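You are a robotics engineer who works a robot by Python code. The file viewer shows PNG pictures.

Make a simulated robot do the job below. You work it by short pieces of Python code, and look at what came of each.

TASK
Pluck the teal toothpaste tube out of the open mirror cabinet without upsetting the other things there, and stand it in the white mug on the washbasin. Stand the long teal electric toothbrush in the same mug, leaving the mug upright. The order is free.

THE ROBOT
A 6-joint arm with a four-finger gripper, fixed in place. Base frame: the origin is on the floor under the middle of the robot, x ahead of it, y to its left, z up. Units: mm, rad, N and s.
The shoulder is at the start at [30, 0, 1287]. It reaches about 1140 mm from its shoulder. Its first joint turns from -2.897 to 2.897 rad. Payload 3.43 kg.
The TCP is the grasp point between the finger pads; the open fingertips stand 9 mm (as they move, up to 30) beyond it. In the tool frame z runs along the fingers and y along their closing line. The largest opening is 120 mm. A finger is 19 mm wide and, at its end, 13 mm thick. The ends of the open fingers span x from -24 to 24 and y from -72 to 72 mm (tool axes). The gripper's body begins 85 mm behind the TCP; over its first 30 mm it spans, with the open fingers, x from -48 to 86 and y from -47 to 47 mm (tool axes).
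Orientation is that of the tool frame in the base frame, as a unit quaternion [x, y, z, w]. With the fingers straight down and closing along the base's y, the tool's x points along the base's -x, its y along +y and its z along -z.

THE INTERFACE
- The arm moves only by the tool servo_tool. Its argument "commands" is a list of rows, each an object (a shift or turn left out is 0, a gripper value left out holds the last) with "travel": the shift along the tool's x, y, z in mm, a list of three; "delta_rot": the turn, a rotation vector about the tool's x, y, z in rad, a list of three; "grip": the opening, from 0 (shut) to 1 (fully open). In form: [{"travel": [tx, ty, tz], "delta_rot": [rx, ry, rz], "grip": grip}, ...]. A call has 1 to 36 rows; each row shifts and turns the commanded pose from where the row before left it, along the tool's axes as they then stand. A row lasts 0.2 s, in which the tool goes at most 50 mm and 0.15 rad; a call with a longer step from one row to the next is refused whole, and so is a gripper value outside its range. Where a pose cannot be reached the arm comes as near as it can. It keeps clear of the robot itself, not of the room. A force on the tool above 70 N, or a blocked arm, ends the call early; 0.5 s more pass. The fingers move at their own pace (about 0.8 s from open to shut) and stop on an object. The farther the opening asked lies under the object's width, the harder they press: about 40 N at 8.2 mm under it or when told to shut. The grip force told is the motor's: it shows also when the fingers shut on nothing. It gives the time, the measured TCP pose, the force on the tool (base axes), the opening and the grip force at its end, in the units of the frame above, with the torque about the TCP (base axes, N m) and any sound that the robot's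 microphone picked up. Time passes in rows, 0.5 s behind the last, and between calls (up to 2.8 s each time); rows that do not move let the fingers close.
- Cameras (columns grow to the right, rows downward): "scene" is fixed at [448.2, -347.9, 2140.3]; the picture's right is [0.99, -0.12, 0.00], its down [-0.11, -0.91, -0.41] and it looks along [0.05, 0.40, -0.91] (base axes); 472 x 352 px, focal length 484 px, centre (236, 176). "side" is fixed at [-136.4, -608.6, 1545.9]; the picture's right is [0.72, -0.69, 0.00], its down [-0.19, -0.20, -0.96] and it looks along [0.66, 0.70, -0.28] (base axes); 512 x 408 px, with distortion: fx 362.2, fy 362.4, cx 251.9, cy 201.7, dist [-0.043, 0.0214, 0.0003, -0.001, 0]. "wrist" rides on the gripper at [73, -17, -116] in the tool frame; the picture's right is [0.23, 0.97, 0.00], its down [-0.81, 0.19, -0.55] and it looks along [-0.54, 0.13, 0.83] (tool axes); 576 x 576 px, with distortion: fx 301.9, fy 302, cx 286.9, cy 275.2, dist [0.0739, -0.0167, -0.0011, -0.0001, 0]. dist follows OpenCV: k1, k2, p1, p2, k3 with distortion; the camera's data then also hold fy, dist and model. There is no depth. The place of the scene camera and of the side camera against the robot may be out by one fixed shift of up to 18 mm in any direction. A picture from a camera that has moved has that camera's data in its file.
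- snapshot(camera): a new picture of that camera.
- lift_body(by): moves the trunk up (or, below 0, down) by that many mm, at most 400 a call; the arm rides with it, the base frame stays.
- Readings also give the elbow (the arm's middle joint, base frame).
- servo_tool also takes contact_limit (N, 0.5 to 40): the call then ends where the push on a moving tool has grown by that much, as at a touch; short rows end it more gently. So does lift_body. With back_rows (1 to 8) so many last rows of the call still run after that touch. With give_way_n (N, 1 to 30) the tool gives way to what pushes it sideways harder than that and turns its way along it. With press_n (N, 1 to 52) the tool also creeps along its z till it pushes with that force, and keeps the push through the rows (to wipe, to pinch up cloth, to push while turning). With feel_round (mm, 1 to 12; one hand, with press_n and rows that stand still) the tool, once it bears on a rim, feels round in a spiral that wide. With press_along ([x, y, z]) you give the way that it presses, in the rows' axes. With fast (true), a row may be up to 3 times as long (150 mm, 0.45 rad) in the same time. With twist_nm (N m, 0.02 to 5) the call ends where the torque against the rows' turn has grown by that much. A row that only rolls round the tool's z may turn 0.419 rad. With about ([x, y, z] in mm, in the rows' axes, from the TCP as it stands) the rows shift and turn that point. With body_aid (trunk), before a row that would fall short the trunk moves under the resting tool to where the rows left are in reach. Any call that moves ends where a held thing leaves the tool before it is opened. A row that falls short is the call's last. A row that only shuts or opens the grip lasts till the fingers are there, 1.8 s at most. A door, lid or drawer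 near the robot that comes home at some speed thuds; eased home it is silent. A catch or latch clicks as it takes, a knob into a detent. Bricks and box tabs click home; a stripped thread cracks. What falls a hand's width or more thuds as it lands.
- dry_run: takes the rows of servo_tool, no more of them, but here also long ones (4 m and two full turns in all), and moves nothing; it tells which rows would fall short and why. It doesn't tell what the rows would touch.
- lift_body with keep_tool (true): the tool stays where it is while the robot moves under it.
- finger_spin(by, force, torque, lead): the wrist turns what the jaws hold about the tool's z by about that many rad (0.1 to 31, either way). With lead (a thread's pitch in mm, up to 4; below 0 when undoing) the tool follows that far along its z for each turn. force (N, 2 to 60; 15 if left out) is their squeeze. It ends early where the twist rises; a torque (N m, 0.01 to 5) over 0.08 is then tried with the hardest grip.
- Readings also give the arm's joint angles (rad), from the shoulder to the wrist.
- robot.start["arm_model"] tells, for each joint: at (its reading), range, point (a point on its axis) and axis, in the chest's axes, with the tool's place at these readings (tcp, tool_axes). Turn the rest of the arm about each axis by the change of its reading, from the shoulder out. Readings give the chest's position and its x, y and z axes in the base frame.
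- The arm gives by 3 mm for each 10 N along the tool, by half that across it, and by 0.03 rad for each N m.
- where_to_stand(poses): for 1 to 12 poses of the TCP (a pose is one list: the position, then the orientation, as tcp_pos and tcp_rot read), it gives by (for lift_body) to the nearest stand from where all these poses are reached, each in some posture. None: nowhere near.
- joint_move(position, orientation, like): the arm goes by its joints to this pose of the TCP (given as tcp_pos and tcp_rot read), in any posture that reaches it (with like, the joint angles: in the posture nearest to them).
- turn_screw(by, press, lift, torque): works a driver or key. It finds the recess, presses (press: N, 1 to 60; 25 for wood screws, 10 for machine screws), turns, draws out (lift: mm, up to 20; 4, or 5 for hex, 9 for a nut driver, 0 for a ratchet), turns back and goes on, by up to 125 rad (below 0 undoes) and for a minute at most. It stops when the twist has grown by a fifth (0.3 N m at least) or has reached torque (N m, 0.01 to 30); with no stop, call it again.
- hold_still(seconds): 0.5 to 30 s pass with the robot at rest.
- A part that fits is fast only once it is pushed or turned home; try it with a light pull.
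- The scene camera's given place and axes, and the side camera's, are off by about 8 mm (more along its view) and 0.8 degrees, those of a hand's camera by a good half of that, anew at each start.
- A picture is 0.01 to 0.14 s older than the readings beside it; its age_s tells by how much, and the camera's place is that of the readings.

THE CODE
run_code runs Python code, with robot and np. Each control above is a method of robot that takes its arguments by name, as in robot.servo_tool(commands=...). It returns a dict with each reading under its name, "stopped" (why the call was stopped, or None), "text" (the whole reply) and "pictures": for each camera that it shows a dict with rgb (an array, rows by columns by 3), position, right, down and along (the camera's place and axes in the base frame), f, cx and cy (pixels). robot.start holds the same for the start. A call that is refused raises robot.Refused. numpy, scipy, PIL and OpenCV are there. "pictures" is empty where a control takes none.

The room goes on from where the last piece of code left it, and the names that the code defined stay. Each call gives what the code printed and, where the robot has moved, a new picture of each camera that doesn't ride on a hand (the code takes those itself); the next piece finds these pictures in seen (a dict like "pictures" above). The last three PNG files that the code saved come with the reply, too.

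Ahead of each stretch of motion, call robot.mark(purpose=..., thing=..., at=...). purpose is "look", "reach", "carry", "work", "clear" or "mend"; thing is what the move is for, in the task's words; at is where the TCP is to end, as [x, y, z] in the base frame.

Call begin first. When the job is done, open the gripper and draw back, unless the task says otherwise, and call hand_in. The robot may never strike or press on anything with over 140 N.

Request:
begin()

```text
The code runs in /workdir/runs/start0.
time: 0.0
tcp_pos: [442.0, 80.4, 1633.3]
tcp_rot: [0.002, 1.0, -0.001, -0.001]
force: [-0.5, -0.4, -0.9]
moment: [-0.02, 0.02, 0.01]
finger_gap: 119.8
gripper_force: 0.0
joint angles: [-0.19, -0.058, 0.0, 1.096, 0.0, 1.571, 0.19]
elbow: [8.4, -5.0, 1701.6]
trunk travel left (down, up): [-273.0, 267.0]
chest position: [3.0, 0.7, 1285.4]
chest axes: [[1.0, -0.0004, -0.0017], [0.0004, 1.0, -0.0009], [0.0017, 0.0009, 1.0]]
at 0 s; pictures: scene, side
```

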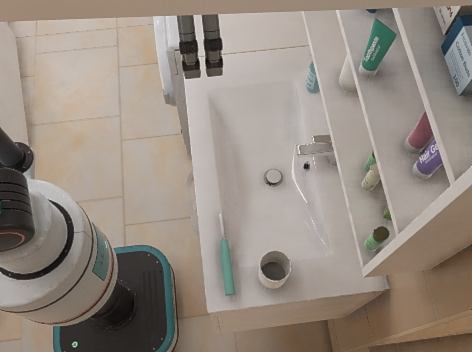

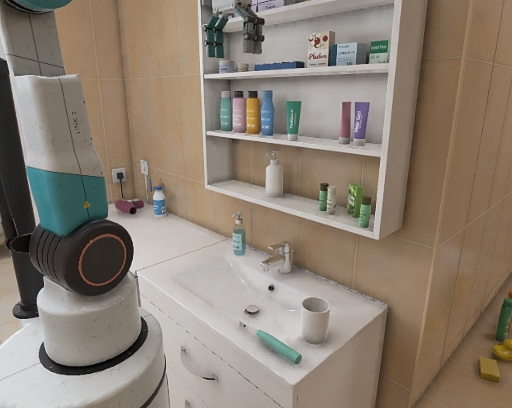

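```python
import cv2, json
from PIL import Image
print(robot.start.keys())
for k,v in robot.start.items():
    if k not in('pictures',): print(k, v)
for c,p in robot.start['pictures'].items():
    print(c,{k:v for k,v in p.items() if k!='rgb'})
w=robot.snapshot(camera='wrist')
print({k:v for k,v in w['pictures']['wrist'].items() if k!='rgb'})
def save(rgb,name,s=1,box=None):
    im=Image.fromarray(np.asarray(rgb).astype(np.uint8))
    if box: im=im.crop(box)
    im=im.resize((int(im.width*s),int(im.height*s)),Image.BICUBIC)
    im.save(name)
P0=robot.start['pictures']
save(P0['scene']['rgb'],'a.png',3)
save(P0['side']['rgb'],'b.png',3)
save(w['pictures']['wrist']['rgb'],'c.png',2)
```

```text
dict_keys(['stopped', 'text', 'time', 'tcp_pos', 'tcp_rot', 'force', 'moment', 'finger_gap', 'gripper_force', 'joint angles', 'elbow', 'trunk travel left (down, up)', 'chest position', 'chest axes', 'pictures', 'arm_model'])
stopped None
text time: 0.0
tcp_pos: [442.0, 80.4, 1633.3]
tcp_rot: [0.002, 1.0, -0.001, -0.001]
force: [-0.5, -0.4, -0.9]
moment: [-0.02, 0.02, 0.01]
finger_gap: 119.8
gripper_force: 0.0
joint angles: [-0.19, -0.058, 0.0, 1.096, 0.0, 1.571, 0.19]
elbow: [8.4, -5.0, 1701.6]
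trunk travel left (down, up): [-273.0, 267.0]
chest position: [3.0, 0.7, 1285.4]
chest axes: [[1.0, -0.0004, -0.0017], [0.0004, 1.0, -0.0009], [0.0017, 0.0009, 1.0]]
time 0.0
tcp_pos [442.0, 80.4, 1633.3]
tcp_rot [0.002, 1.0, -0.001, -0.001]
force [-0.5, -0.4, -0.9]
moment [-0.02, 0.02, 0.01]
finger_gap 119.8
gripper_force 0.0
joint angles [-0.19, -0.058, 0.0, 1.096, 0.0, 1.571, 0.19]
elbow [8.4, -5.0, 1701.6]
trunk travel left (down, up) [-273.0, 267.0]
chest position [3.0, 0.7, 1285.4]
chest axes [[1.0, -0.0004, -0.0017], [0.0004, 1.0, -0.0009], [0.0017, 0.0009, 1.0]]
arm_model {'at': [-0.18954, -0.0569, 0.0, 1.09519, -0.00017, 1.5701, 0.19007], 'range': [[-2.86234, 2.86234], [-0.90757, 1.46608], [0.0, 0.0], [0.48869, 2.9147], [-2.86234, 2.86234], [-2.00713, 2.00713], [-3.00197, 3.00197]], 'point': [[28.1, -1.0, -174.2], [27.8, -1.1, 0.8], [20.7, -2.5, 125.4], [3.9, -5.9, 416.1], [338.9, 58.3, 592.5], [437.1, 77.1, 592.7], [437.2, 77.2, 527.7]], 'axis': [[0.0017, 0.0009, -1.0], [0.0, 0.0, 0.0], [0.0, 0.0, 0.0], [0.0, 0.0, 0.0], [0.9821, 0.1885, 0.0018], [-0.1885, 0.9821, 0.0003], [0.0024, 0.0008, -1.0]], 'slides': [False, False, False, False, False, False, False], 'tcp': [437.7, 77.3, 349.7], 'tool_axes': [[-1.0, 0.0005, -0.0024], [0.0005, 1.0, 0.0008], [0.0024, 0.0008, -1.0]]}
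scene {'position': array([ 448.2, -347.9, 2140.3]), 'right': array([ 0.9925, -0.1224,  0.    ]), 'down': array([-0.1119, -0.9069, -0.4063]), 'along': array([ 0.0497,  0.4032, -0.9138]), 'f': 483.6, 'cx': 236.0, 'cy': 176.0, 'age_s': 0.048}
wrist {'position': array([ 370.6,   61.8, 1749. ]), 'right': array([-2.296e-01,  9.733e-01,  1.000e-04]), 'down': array([0.8114, 0.1913, 0.5522]), 'along': array([ 0.5374,  0.1269, -0.8337]), 'f': 301.9, 'cx': 286.9, 'cy': 275.2, 'fy': 302.0, 'dist': array([ 0.0739, -0.0167, -0.0011, -0.0001,  0.    ]), 'model': 'radial', 'age_s': 0.033}
side {'position': array([-136.4, -608.6, 1545.9]), 'right': array([ 0.7245, -0.6892,  0.    ]), 'down': array([-0.1944, -0.2043, -0.9594]), 'along': array([ 0.6613,  0.6951, -0.282 ]), 'f': 362.2, 'cx': 251.9, 'cy': 201.7, 'fy': 362.4, 'dist': array([-0.043 ,  0.0214,  0.0003, -0.001 ,  0.    ]), 'model': 'radial', 'age_s': 0.046}
{'position': array([ 370.6,   61.8, 1749. ]), 'right': array([-2.296e-01,  9.733e-01,  1.000e-04]), 'down': array([0.8114, 0.1913, 0.5522]), 'along': array([ 0.5374,  0.1269, -0.8337]), 'f': 301.9, 'cx': 286.9, 'cy': 275.2, 'fy': 302.0, 'dist': array([ 0.0739, -0.0167, -0.0011, -0.0001,  0.    ]), 'model': 'radial', 'age_s': 0.033}
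at 0 s; pictures: a.png, b.png, c.png
```

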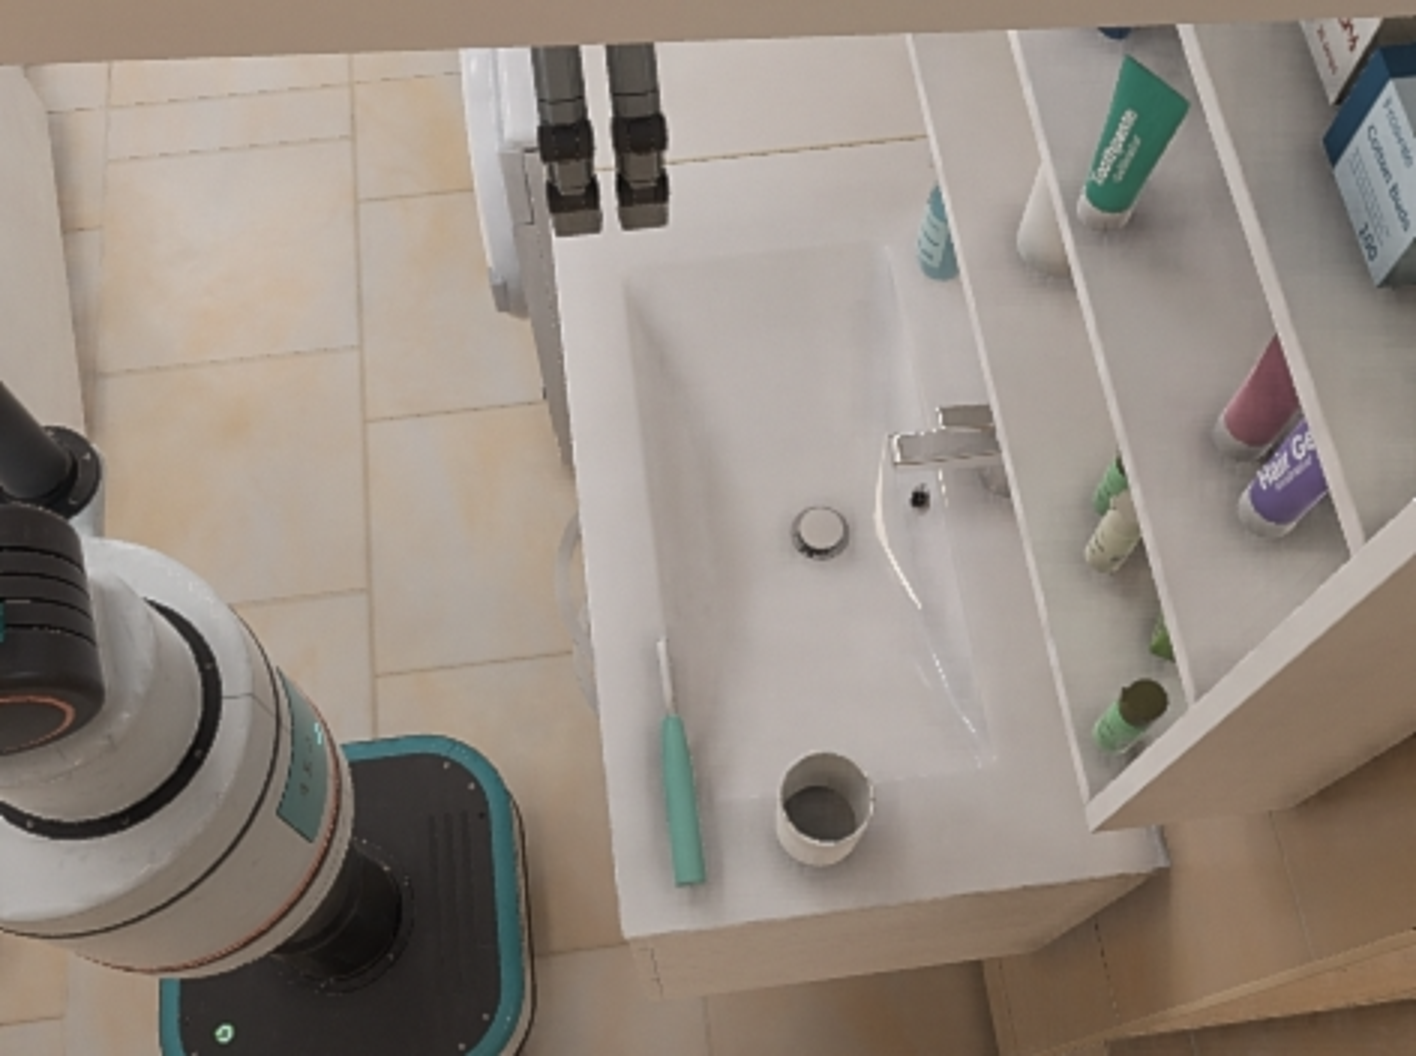

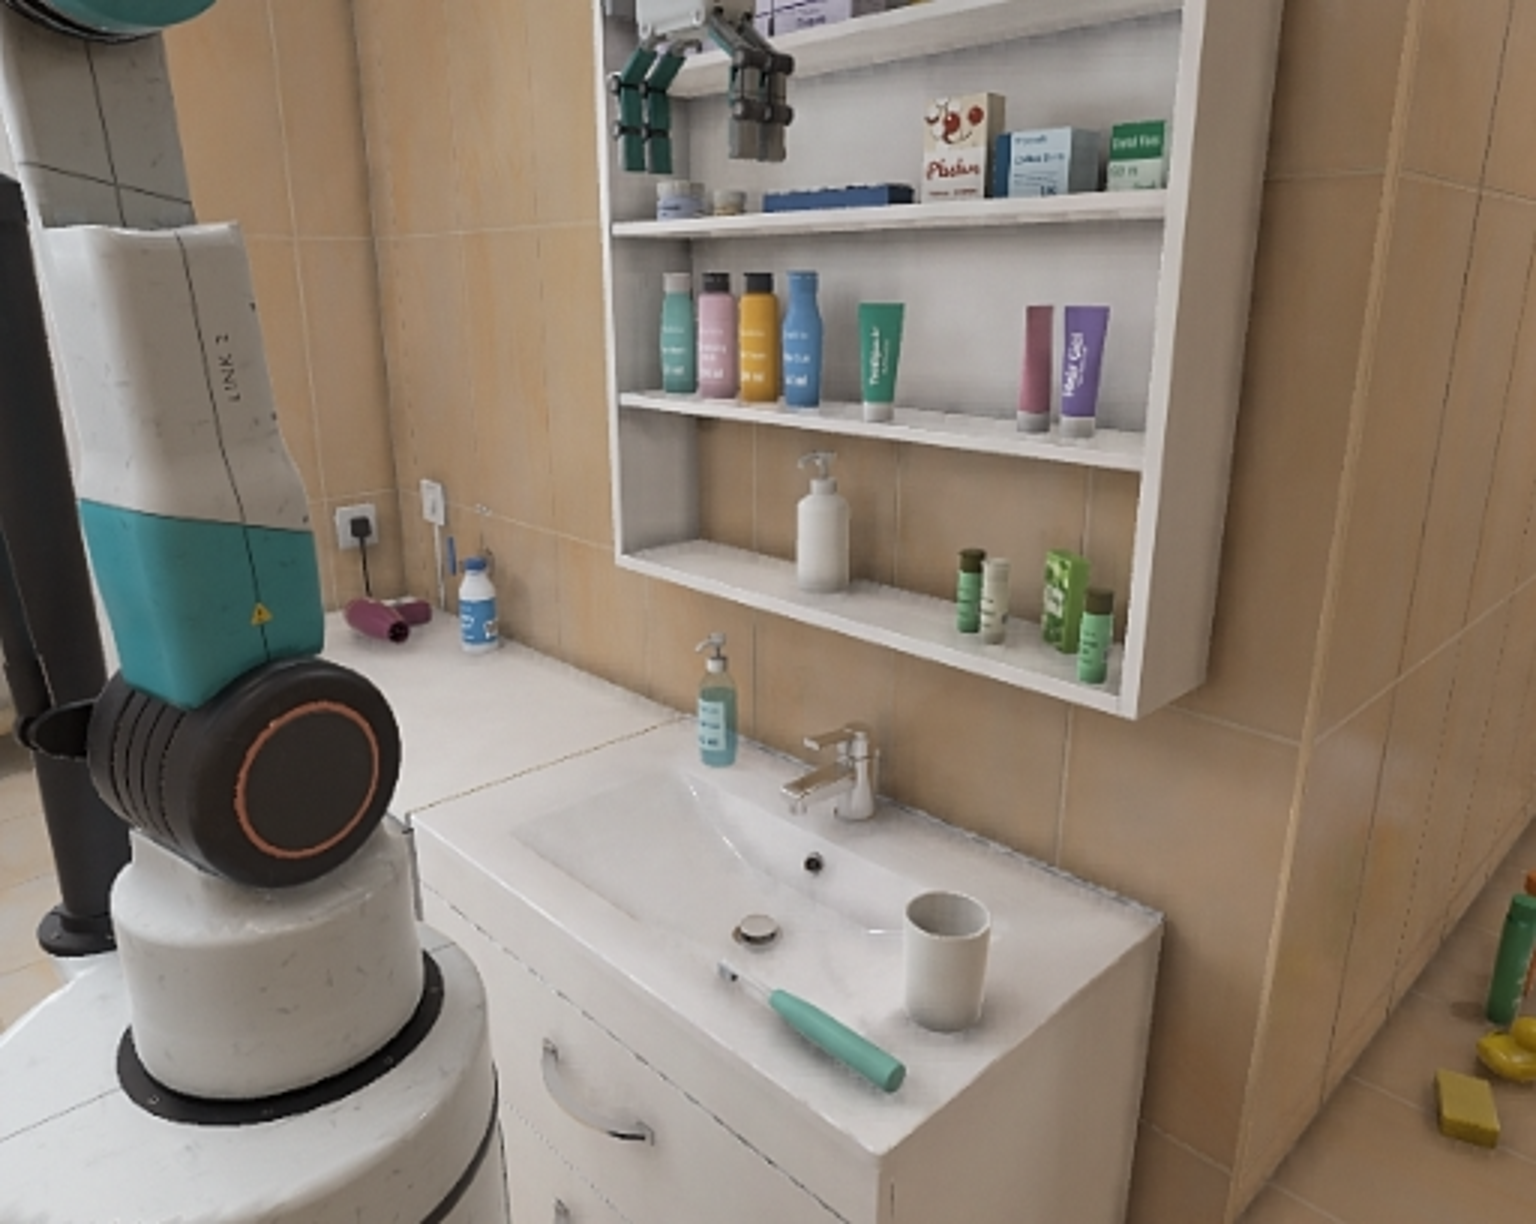

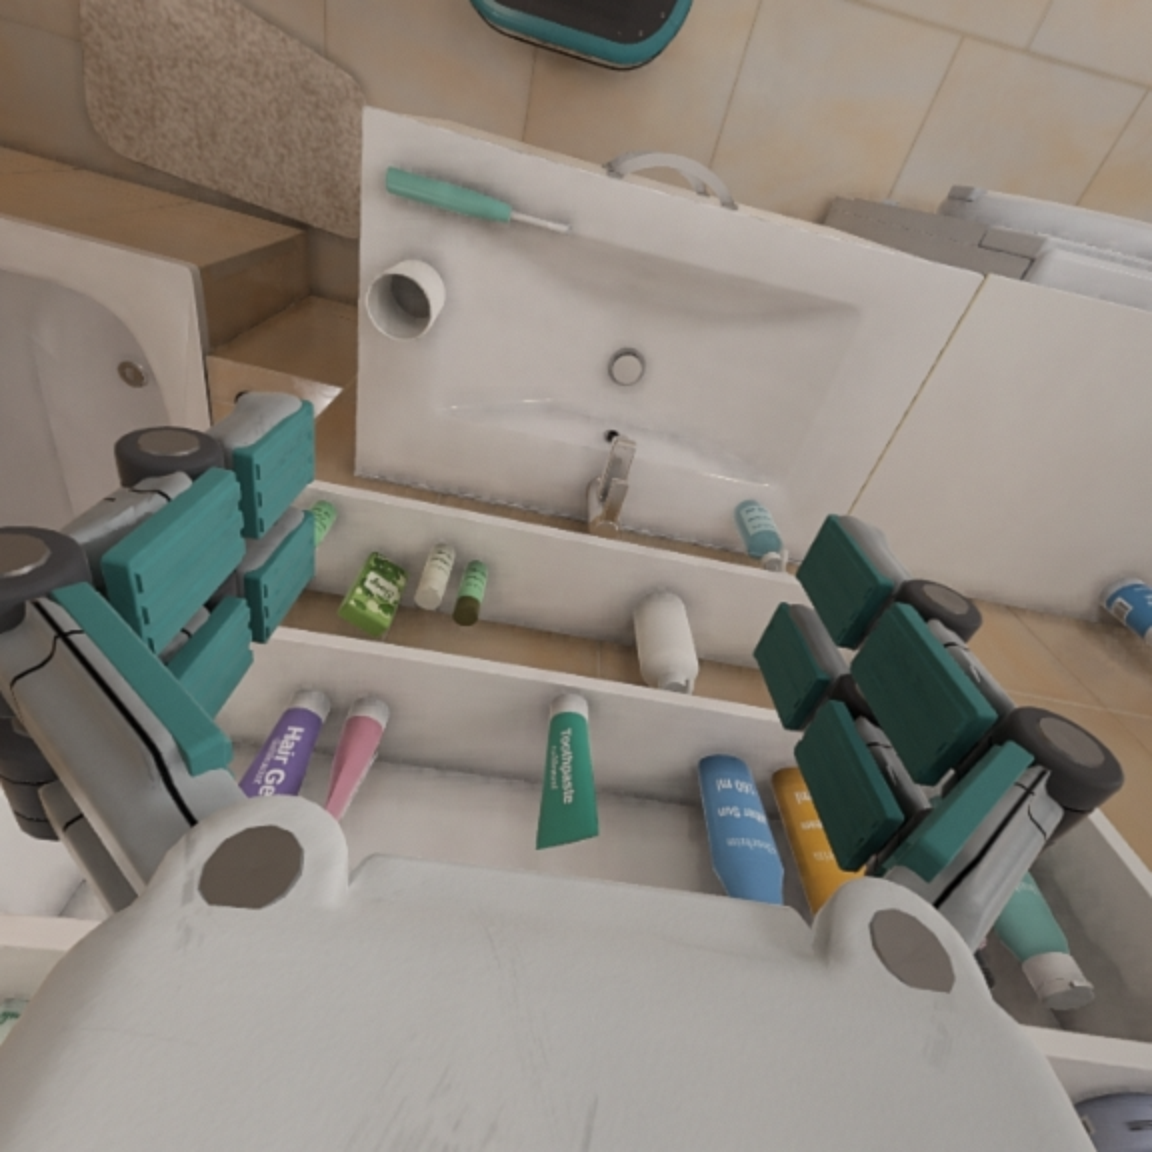

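```python
from PIL import ImageDraw
from scipy.spatial.transform import Rotation as Rot
from scipy.optimize import least_squares
W0=w['pictures']['wrist']
C0={'scene':P0['scene'],'side':P0['side'],'wrist':W0}
def K(p): return np.array([[p['f'],0,p['cx']],[0,p.get('fy',p['f']),p['cy']],[0,0,1.]])
def D(p): return np.array(p.get('dist',np.zeros(5)),float)
def RR(p):
    R=np.array([p['right'],p['down'],p['along']],float)
    u,s,vt=np.linalg.svd(R); return u@vt
def ray(p,uv):
    n=cv2.undistortPoints(np.array([[uv]],float),K(p),D(p))[0,0]
    d=RR(p).T@np.array([n[0],n[1],1]); return np.array(p['position'],float),d/np.linalg.norm(d)
def proj(p,X):
    X=np.atleast_2d(np.array(X,float)); Xc=(X-np.array(p['position']))@RR(p).T
    uv,_=cv2.projectPoints(Xc,np.zeros(3),np.zeros(3),K(p),D(p)); return uv[:,0]
def tri(obs):
    A=np.zeros((3,3));b=np.zeros(3)
    for p,uv in obs:
        o,d=ray(p,uv);M=np.eye(3)-np.outer(d,d);A+=M;b+=M@o
    X=np.linalg.solve(A,b)
    return X,[np.round(proj(p,X)[0]-uv,1) for p,uv in obs]
def crop(p,box,s,step=10):
    im=Image.fromarray(np.asarray(p['rgb']).astype(np.uint8)).crop(box)
    im=im.resize((im.width*s,im.height*s),Image.BICUBIC); d=ImageDraw.Draw(im)
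    for u in range((box[0]//step+1)*step,box[2],step):
        x=(u-box[0]+.5)*s; d.line([x,0,x,8],fill='red'); d.text((x+2,8),str(u),fill='red')
        for v in range((box[1]//step+1)*step,box[3],step):
            y=(v-box[1]+.5)*s; d.ellipse([x-1,y-1,x+1,y+1],fill='red')
    for v in range((box[1]//step+1)*step,box[3],step):
        y=(v-box[1]+.5)*s; d.line([0,y,8,y],fill='red'); d.text((10,y-5),str(v),fill='red')
    return im
def hcat(ims,name):
    W=sum(i.width for i in ims)+10*len(ims);H=max(i.height for i in ims)
    o=Image.new('RGB',(W,H));x=0
    for i in ims:o.paste(i,(x,0));x+=i.width+10
    o.save(name)
crop(C0['scene'],(195,200,315,330),9).save('a.png')
crop(C0['side'],(225,285,345,395),9).save('b.png')
crop(C0['wrist'],(170,45,335,205),7).save('c.png')
```

```text
at 0 s; pictures: a.png, b.png, c.png
```

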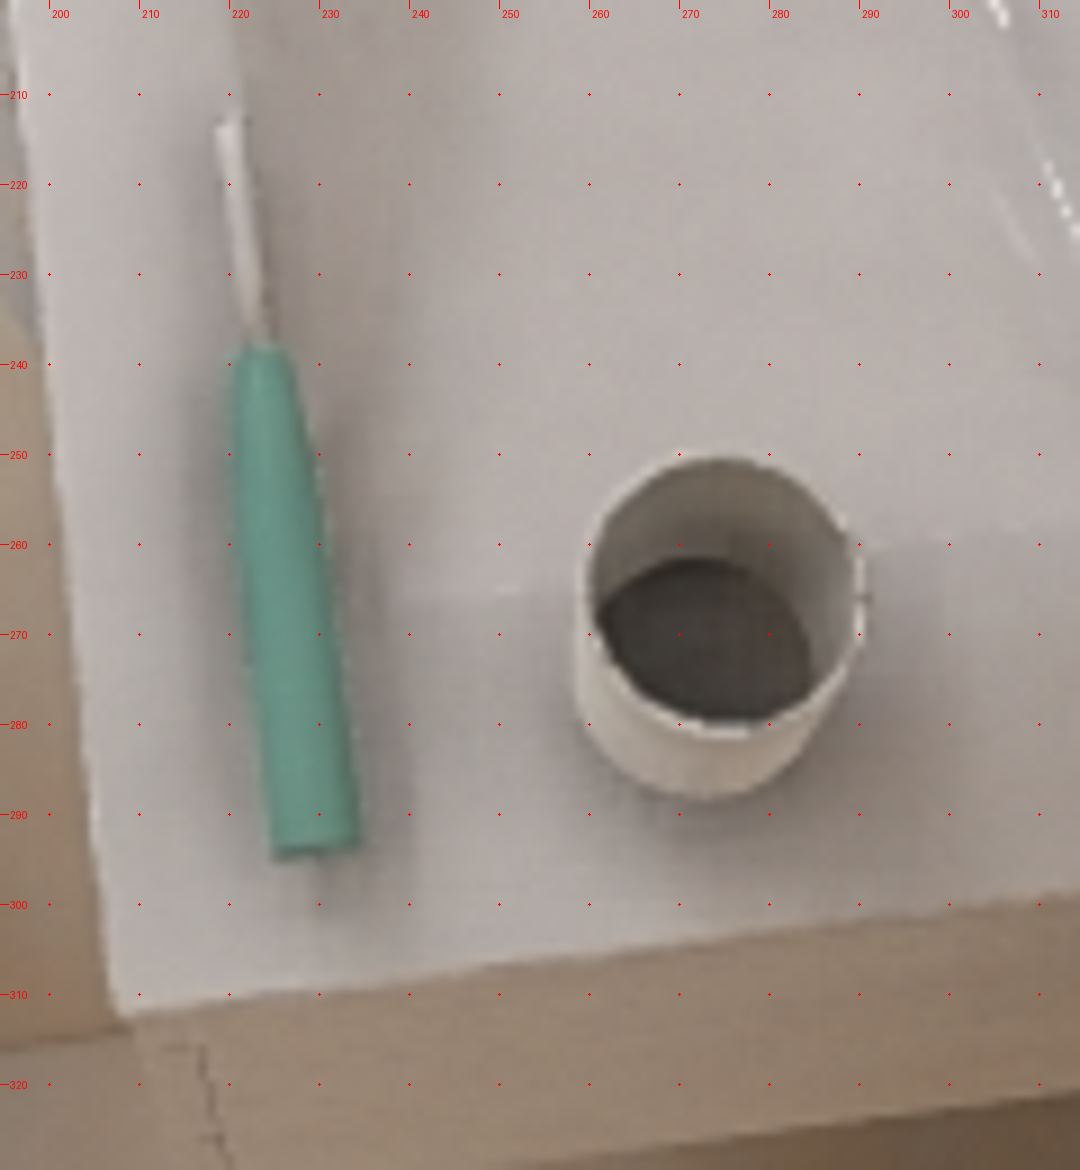

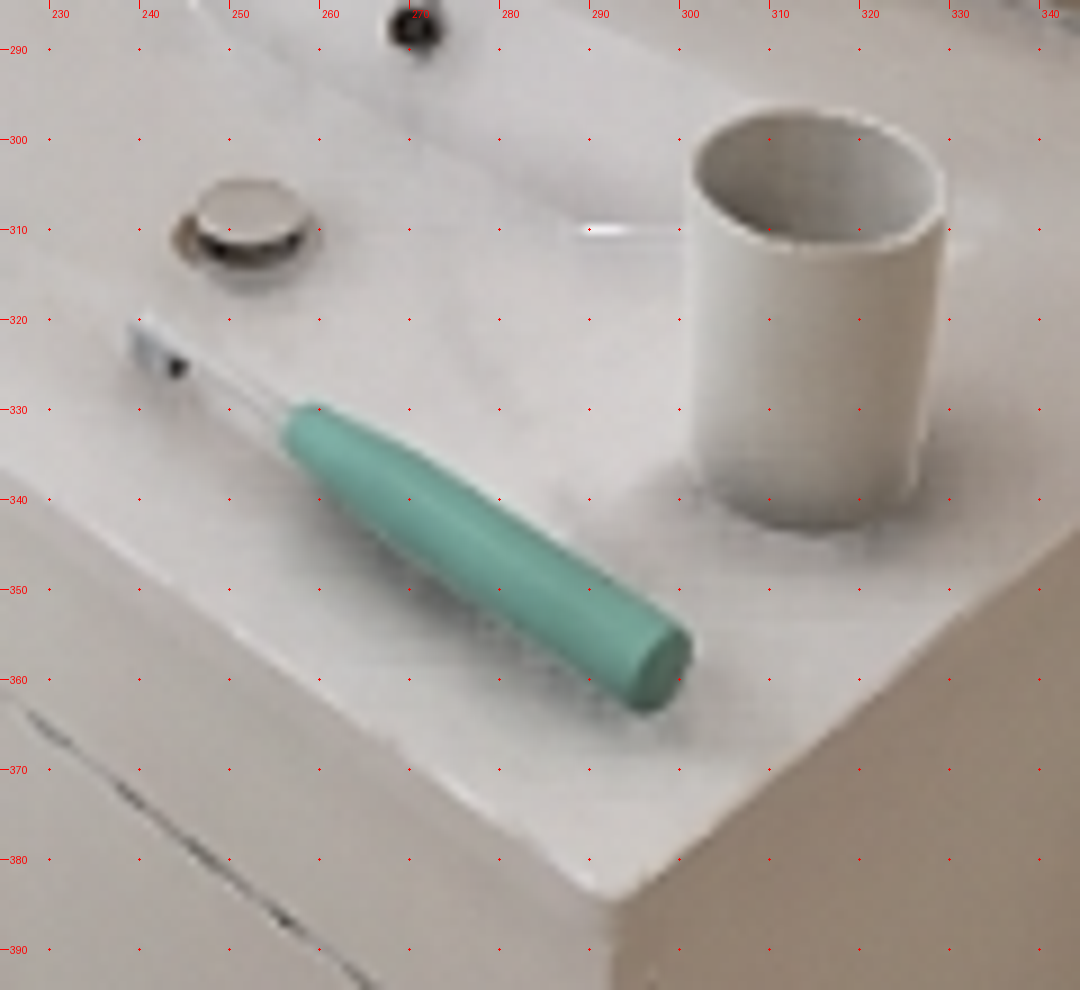

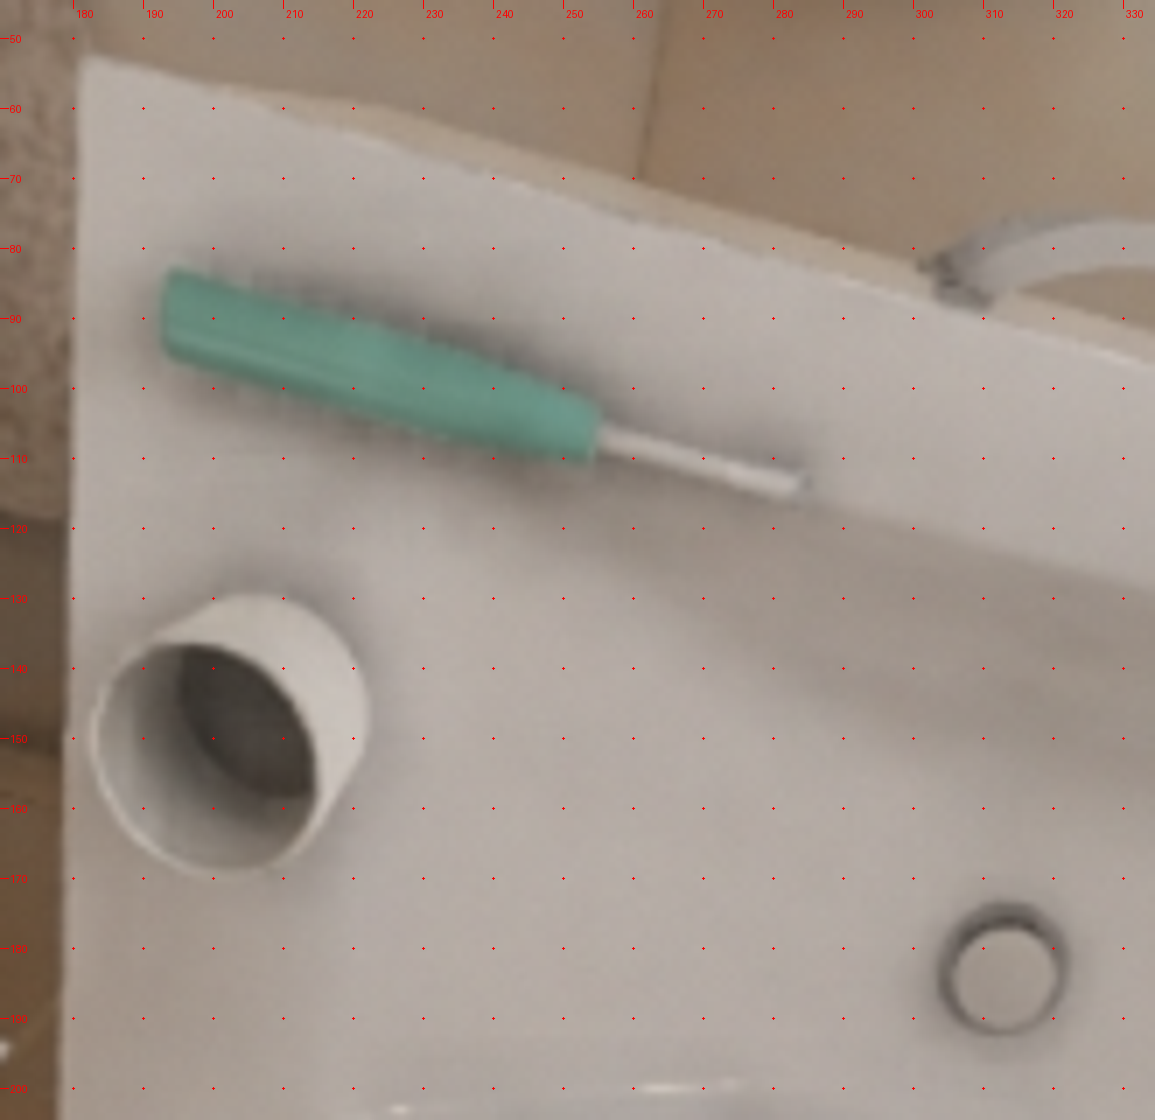

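```python
hcat([crop(C0['scene'],(340,0,410,90),8),crop(C0['side'],(255,70,320,160),8),crop(C0['wrist'],(255,330,315,435),8)],'a.png')
hcat([crop(C0['scene'],(345,220,420,300),8),crop(C0['side'],(360,140,420,320),6)],'b.png')
crop(C0['wrist'],(140,200,440,330),5).save('c.png')
```

```text
at 0 s; pictures: a.png, b.png, c.png
```

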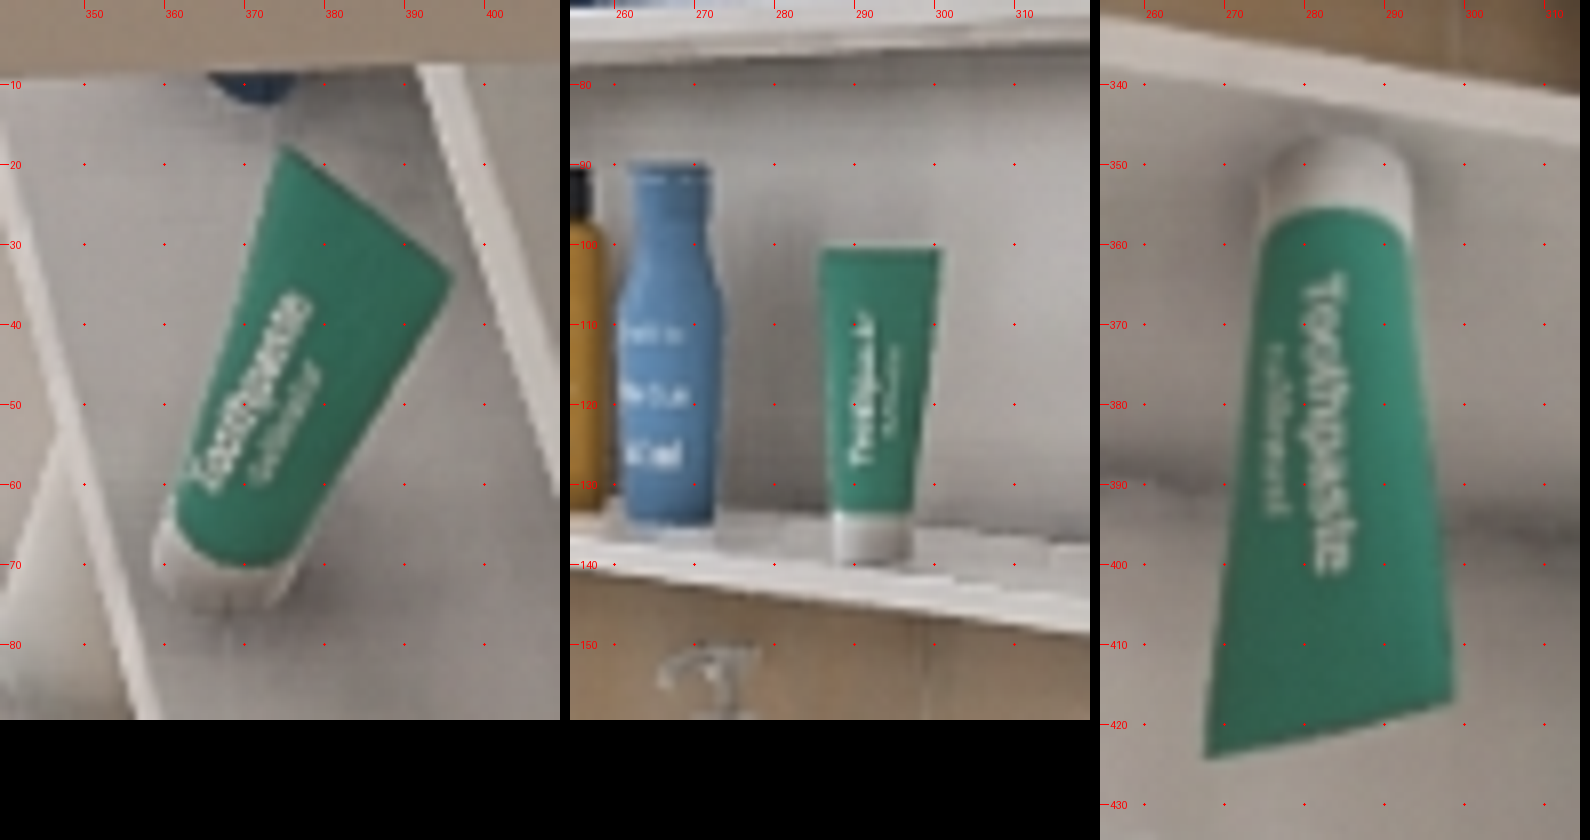

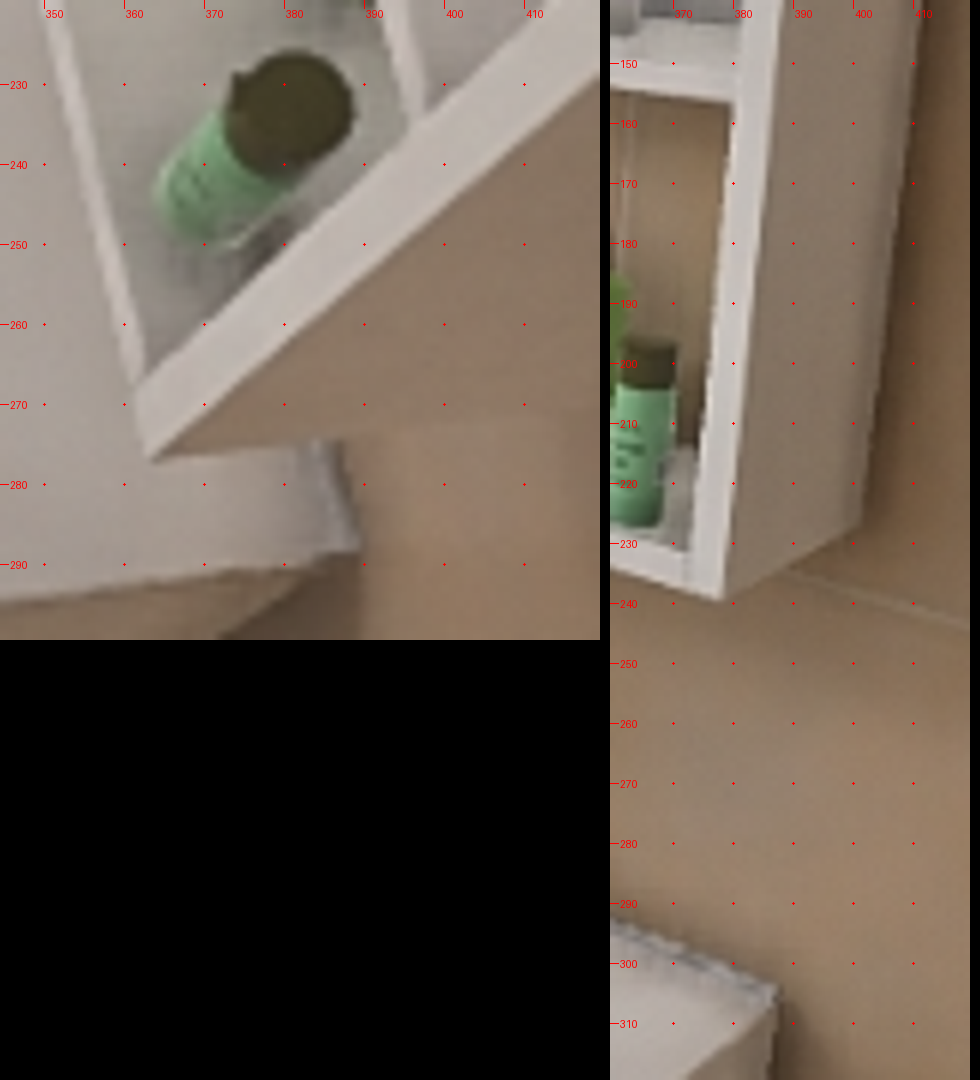

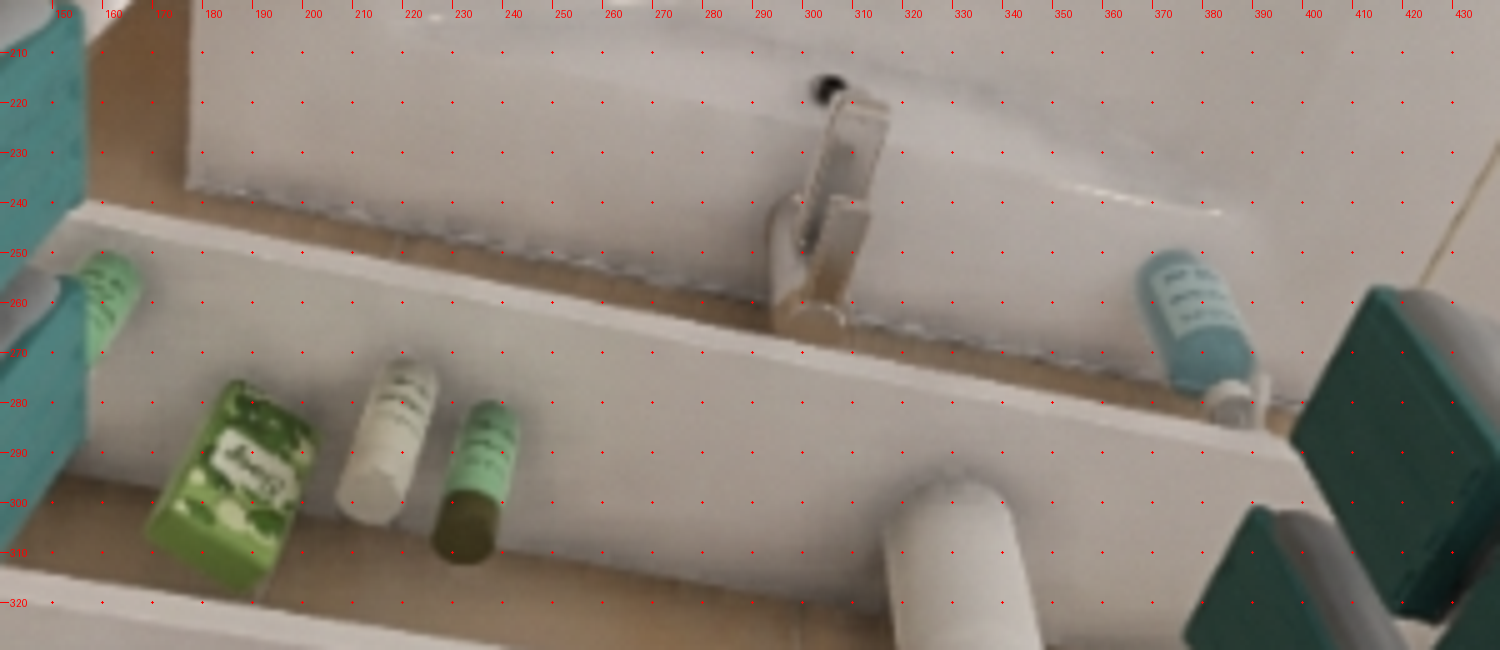

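```python
pts={
'cornerFR':dict(scene=(207.7,312.5),side=(292.5,384.5),wrist=(181,52.5)),
'cornerBR':dict(scene=(389.3,288.3),side=(387.3,304.5),wrist=(177,237.5)),
'mugrim':dict(scene=(274.8,265.5),side=(315.4,304.3),wrist=(198.8,152.8)),
'butt':dict(scene=(229.6,294.2),side=(298,359),wrist=(193.3,89.2)),
'neck':dict(scene=(223,238),side=(257.8,331.8),wrist=(254.6,106.5)),
'tip':dict(scene=(220,212),side=(239.5,320.5),wrist=(285.5,113.7)),
'plug':dict(scene=(273.5,175.5),side=(252.3,307.8),wrist=(313,184.5)),
'overflow':dict(scene=(306.2,165.5),side=(270.7,287.5),wrist=(305.5,217.5)),
'crimpL':dict(scene=(375,17.5),side=(285.5,100.5),wrist=(299,417)),
'crimpR':dict(scene=(396.3,34),side=(301,100.3),wrist=(267.4,424.5)),
'cornerFL':dict(side=(137,271),wrist=(491,136.5)),
'cabBR':dict(scene=(363.3,277),side=(378,239.5)),
}
for n,o in pts.items():
    X,r=tri([(C0[c],np.array(uv)) for c,uv in o.items()]); print(n,X.round(1),r)
hcat([crop(C0['scene'],(165,10,235,90),10),crop(C0['side'],(195,0,275,70),10)],'a.png')
```

```text
cornerFR [ 401.3 -170.3  899.7] [array([0.9, 3.5]), array([-3.4, -1.4]), array([0.6, 1.7])]
cornerBR [ 861.2 -169.6  909.5] [array([0.9, 3.8]), array([-3.7, -0.1]), array([-0.5,  1.8])]
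mugrim [ 573.   -98.6 1006.5] [array([0.7, 3.8]), array([-3.5, -0.8]), array([0.1, 2.2])]
butt [ 460.6 -136.5  917.6] [array([1. , 3.9]), array([-3.4, -1.4]), array([0.7, 1.6])]
neck [460.2   6.8 922.8] [array([0.9, 4.1]), array([-3. , -1.4]), array([0.9, 2. ])]
tip [459.   80.6 922.1] [array([0.3, 3.5]), array([-2.7, -1.1]), array([0.5, 2.6])]
plug [629.7 206.4 830. ] [array([0.5, 3.6]), array([-2.3, -0.9]), array([0.6, 1.9])]
overflow [721.  205.6 874.7] [array([0.3, 4.1]), array([-2.4, -0.8]), array([0.6, 2.3])]
crimpL [ 735.5  164.2 1527.9] [array([-1.2,  4.9]), array([-1.7,  1.1]), array([0.3, 9.1])]
crimpR [ 761.7  126.6 1528.2] [array([-0.6,  5.2]), array([-2.4,  1.3]), array([-0.9,  9.3])]
cornerFL [396.4 584.5 912. ] [array([-0.7, -0.1]), array([-1.3,  0.8])]
cabBR [ 730.  -180.3 1174.2] [array([2.7, 3.8]), array([-3.4, -0.6])]
at 0 s; pictures: a.png
```

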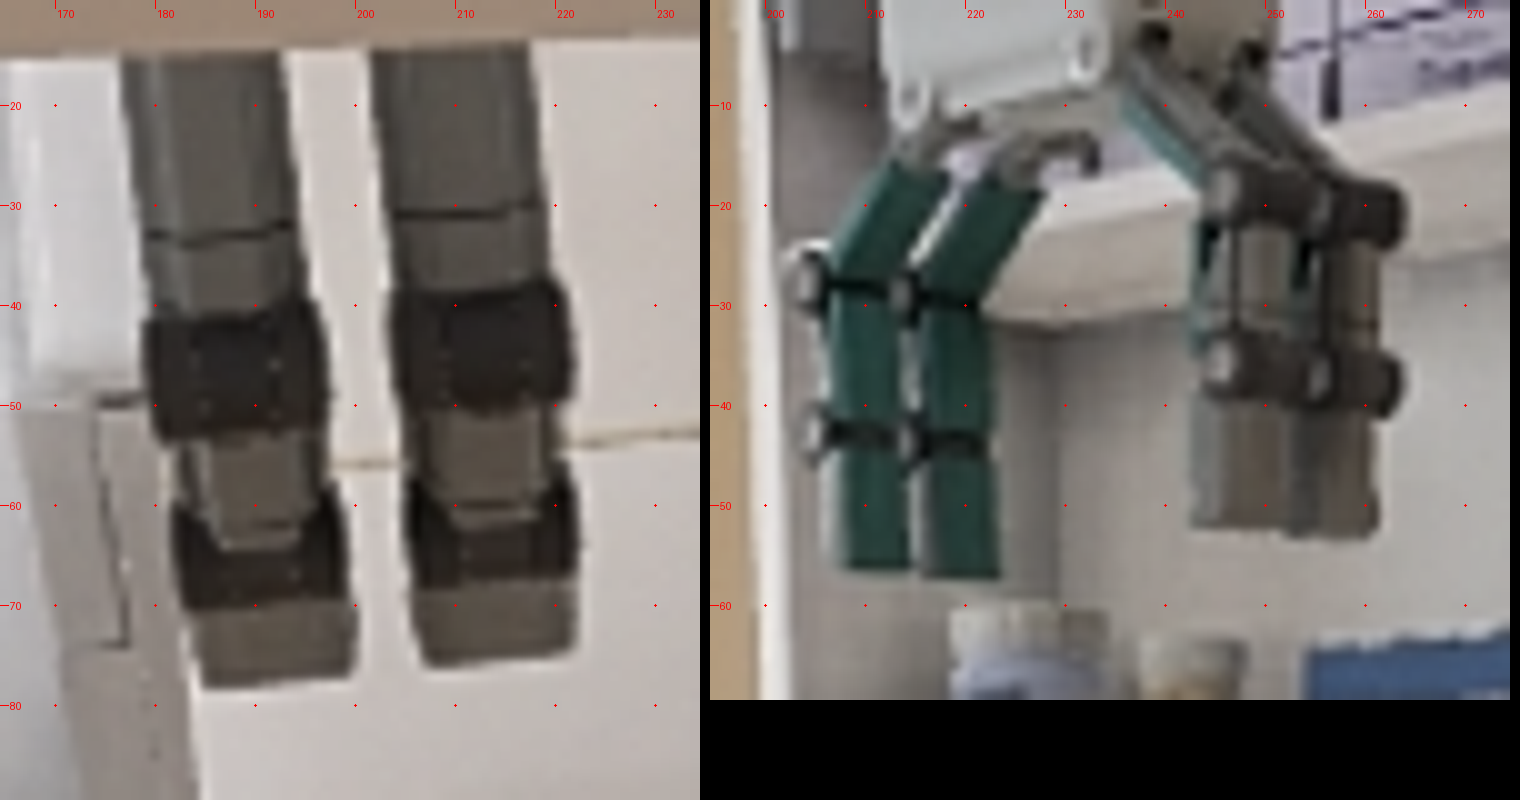

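```python
def T_of(r): return np.array(r['tcp_pos'],float),Rot.from_quat(r['tcp_rot']).as_matrix()
p0,R0=T_of(robot.start)
for t in [(24,60,9),(5,60,9),(-5,60,9),(-24,60,9),(24,-60,9),(5,-60,9),(-5,-60,9),(-24,-60,9),(24,-72,9),(-24,-72,9)]:
    X=p0+R0@np.array(t); print(t,[proj(C0[c],X)[0].round(1) for c in C0])
hcat([crop(W0,(100,185,180,330),8),crop(W0,(365,245,460,375),8)],'a.png')
```

```text
(24, 60, 9) [array([171.1,   9.3]), array([204.2,  61.9]), array([431.2, 241.7])]
(5, 60, 9) [array([184.8,   8.1]), array([210.6,  62.4]), array([411.6, 275.5])]
(-5, 60, 9) [array([192.1,   7.4]), array([213.8,  62.7]), array([402.5, 291.4])]
(-24, 60, 9) [array([205.8,   6.2]), array([219.9,  63.1]), array([387.1, 318.7])]
(24, -60, 9) [array([177.1,  81.3]), array([237.1,  58.2]), array([160.1, 179.7])]
(5, -60, 9) [array([191.9,  79.8]), array([243.6,  58.8]), array([160.2, 222.5])]
(-5, -60, 9) [array([199.7,  79.1]), array([246.9,  59.1]), array([160.1, 242.4])]
(-24, -60, 9) [array([214.5,  77.6]), array([253.1,  59.7]), array([159.8, 276. ])]
(24, -72, 9) [array([177.8,  89.1]), array([240.7,  57.7]), array([128.1, 171.9])]
(-24, -72, 9) [array([215.4,  85.4]), array([256.8,  59.3]), array([133.6, 271.2])]
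at 0 s; pictures: a.png
```

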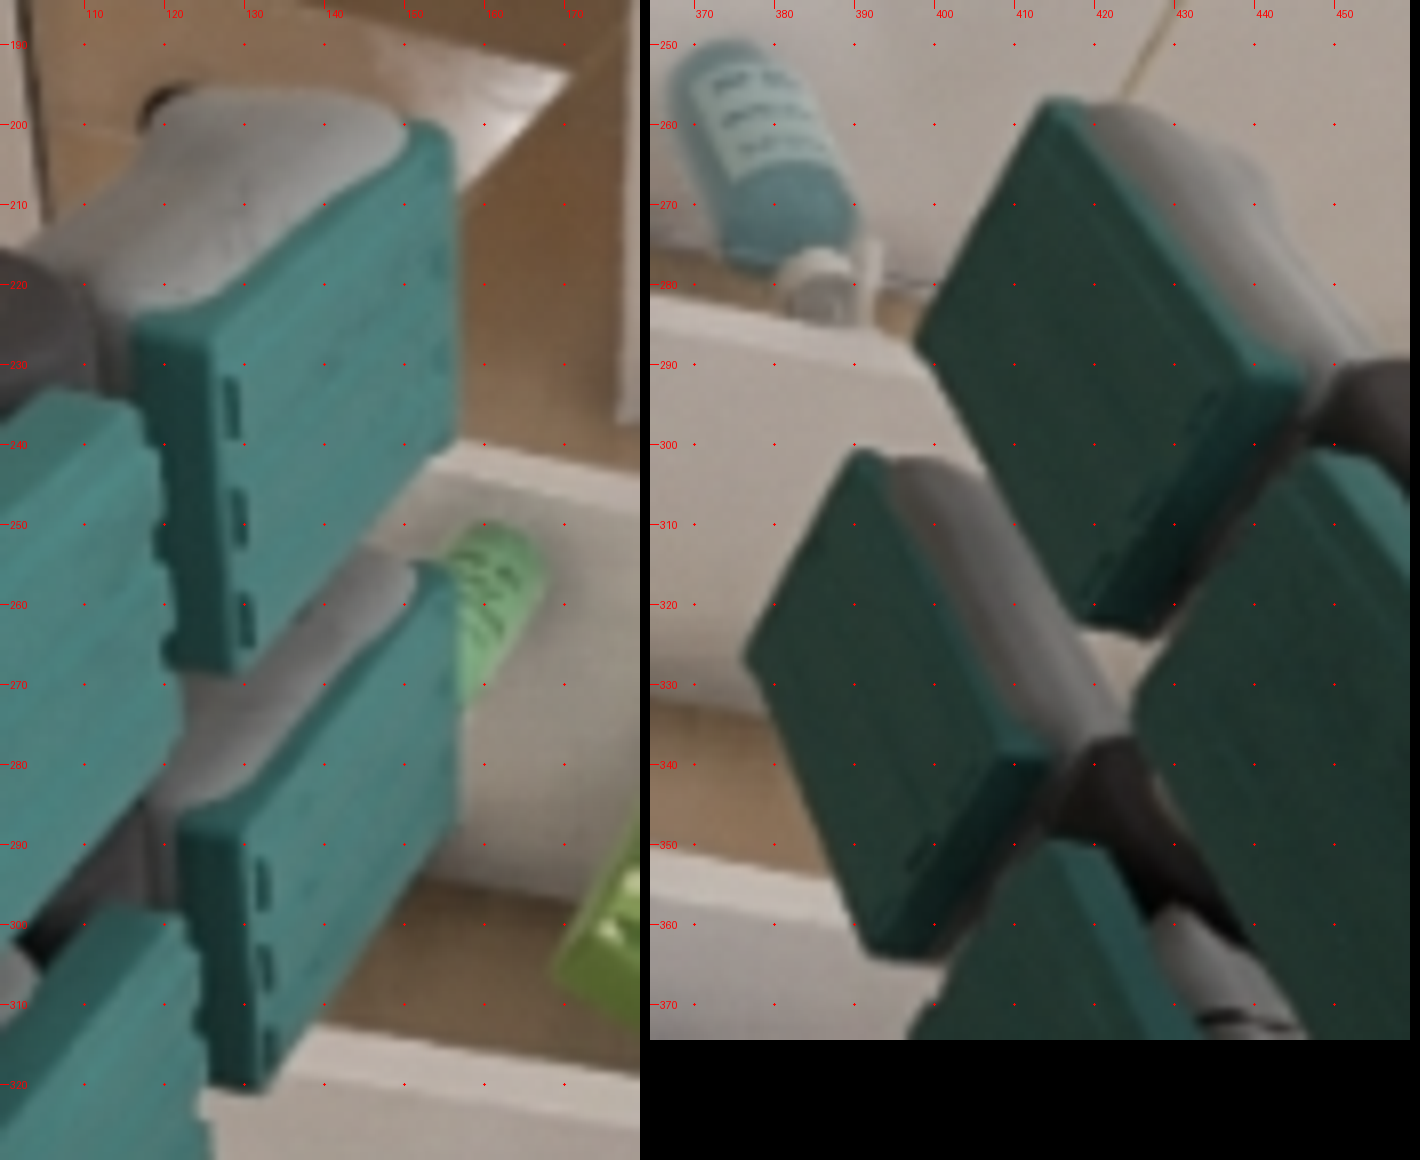

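```python
# observations: list of (name, cam kind, picture dict, uv, sigma)
OBS=[(n,c,C0[c],np.array(uv,float),0.7) for n,o in pts.items() for c,uv in o.items()]
KN=[]
for t,uv in [((24,60,9),(413.3,256.5)),((5,60,9),(397.3,287.5)),((-5,60,9),(390,300.5)),((-24,60,9),(376,326.5)),((24,-60,9),(156.3,200)),((5,-60,9),(157,240)),((-5,-60,9),(156.3,255)),((-24,-60,9),(156.8,287.5))]:
    KN.append((p0+R0@np.array(t),'wrist',W0,np.array(uv),3.0))
for t,uv in [((24,60,9),(207.7,56.5)),((-24,60,9),(223.5,57.5)),((24,-60,9),(242.7,52.3)),((-24,-72,9),(261.3,53.3))]:
    KN.append((p0+R0@np.array(t),'side',C0['side'],np.array(uv),1.0))
for t,uv in [((24,-72,7),(184.3,78.6)),((-24,-72,7),(222,74.7))]:
    KN.append((p0+R0@np.array(t),'scene',C0['scene'],np.array(uv),2.0))
CAMS=['scene','side','wrist']
def corr(p,c,x):
    i=CAMS.index(c); e=x[6*i:6*i+6]; R=RR(p)
    q=dict(p); q['position']=np.array(p['position'])+R.T@e[:3]+(x[18:21] if c!='wrist' else 0)
    R2=Rot.from_rotvec(e[3:]).as_matrix()@R
    q['right'],q['down'],q['along']=R2
    return q
def BA(OBS,KN,extra=None,show=True):
    names=sorted(set(o[0] for o in OBS))
    X0=np.concatenate([tri([(o[2],o[3]) for o in OBS if o[0]==n])[0] for n in names])
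    sig=np.array([5,5,9,.009,.009,.009]*2+[3,3,5,.005,.005,.005]+[8,8,8])
    def f(v):
        x=v[:21];X=dict(zip(names,v[21:].reshape(-1,3)))
        cache={}
        def cc(p,c):
            if id(p) not in cache: cache[id(p)]=corr(p,c,x)
            return cache[id(p)]
        r=[x/sig]
        for n,c,p,uv,s in OBS: r.append((proj(cc(p,c),X[n])[0]-uv)/s)
        for Xk,c,p,uv,s in KN: r.append((proj(cc(p,c),Xk)[0]-uv)/s)
        if extra: r.append(np.array(extra(X)))
        return np.concatenate(r)
    s=least_squares(f,np.concatenate([np.zeros(21),X0]),x_scale=np.concatenate([sig,np.ones(len(X0))*5]))
    cov=np.linalg.inv(s.jac.T@s.jac); sd=np.sqrt(np.diag(cov))
    x=s.x[:21];X=dict(zip(names,s.x[21:].reshape(-1,3)))
    if show:
        print('cost',s.cost,len(s.fun)); print(x[:18].reshape(3,6).round(4),x[18:].round(1))
        for i,n in enumerate(names): print(n,X[n].round(1),sd[21+3*i:24+3*i].round(1),[tuple((proj(corr(o[2],o[1],x),X[n])[0]-o[3]).round(1).tolist()) for o in OBS if o[0]==n])
        print([tuple((proj(corr(p,c,x),Xk)[0]-uv).round(1).tolist()) for Xk,c,p,uv,s_ in KN])
    return x,X
np.set_printoptions(suppress=True,linewidth=160)
ex=lambda X:[(X['cornerFR'][2]-X['cornerFL'][2])/2,(X['cornerFR'][2]-X['cornerBR'][2]+2)/3,(X['crimpL'][2]-X['crimpR'][2])/.5]
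cx,PX=BA(OBS,KN,ex)
```

```text
cost 10.867514224771606 120
[[-1.3923  3.1086  0.9149  0.0087  0.0016  0.001 ]
 [-2.1552 -0.1669  3.8086  0.0086  0.007  -0.0055]
 [ 4.3343 -5.606  -6.6896 -0.0012  0.0002 -0.0008]] [-6.3 -0.5 -4.3]
butt [ 448.7 -139.4  904.9] [3.1 2.9 8. ] [(0.1, 0.1), (0.1, -0.1), (0.1, -0.2)]
cabBR [ 717.8 -182.1 1160.1] [4.  3.1 5.2] [(0.1, 0.1), (-0.2, -0.0)]
cornerBR [ 853.7 -171.1  892.5] [6.2 3.6 8.6] [(0.2, -0.2), (0.2, 0.2), (0.2, -0.4)]
cornerFL [385.6 604.4 889.6] [3.5 7.8 8.5] [(-0.3, 0.2), (-0.1, 0.2)]
cornerFR [ 388.7 -173.7  889.2] [3.  3.1 8.3] [(-0.1, -0.4), (0.1, -0.2), (-0.3, -0.1)]
crimpL [ 729.7  167.3 1515.6] [3.5 1.9 2.2] [(-0.2, -0.1), (0.4, -0.1), (0.0, 0.1)]
crimpR [ 755.9  129.8 1515.7] [3.7 1.8 2.2] [(0.1, 0.2), (-0.3, 0.1), (0.1, 0.0)]
mugrim [ 562.5 -100.6  992.8] [3.4 2.7 7. ] [(0.0, 0.1), (-0.2, 0.0), (-0.1, 0.1)]
neck [448.3   5.4 908.2] [3.1 2.8 8.1] [(0.1, 0.4), (-0.2, -0.1), (0.1, 0.0)]
overflow [712.5 208.2 854.8] [ 5.5  4.4 10. ] [(-0.0, 0.3), (0.1, -0.1), (0.3, 0.0)]
plug [619.8 208.4 810.5] [ 4.8  4.5 10.4] [(0.1, -0.1), (0.2, -0.0), (0.1, -0.2)]
tip [446.8  80.  906.5] [3.1 3.1 8.2] [(-0.5, -0.2), (-0.2, 0.2), (-0.4, 0.4)]
[(1.8, -1.2), (0.4, -0.8), (-0.5, 1.0), (-0.4, 0.7), (0.4, -1.6), (-0.1, -2.3), (0.6, 1.1), (0.0, -0.1), (0.8, -0.0), (0.6, 0.1), (-1.0, -0.1), (0.1, -0.1), (-0.3, -0.2), (0.1, -0.0)]
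at 0 s; pictures: none, as the robot has not moved
```

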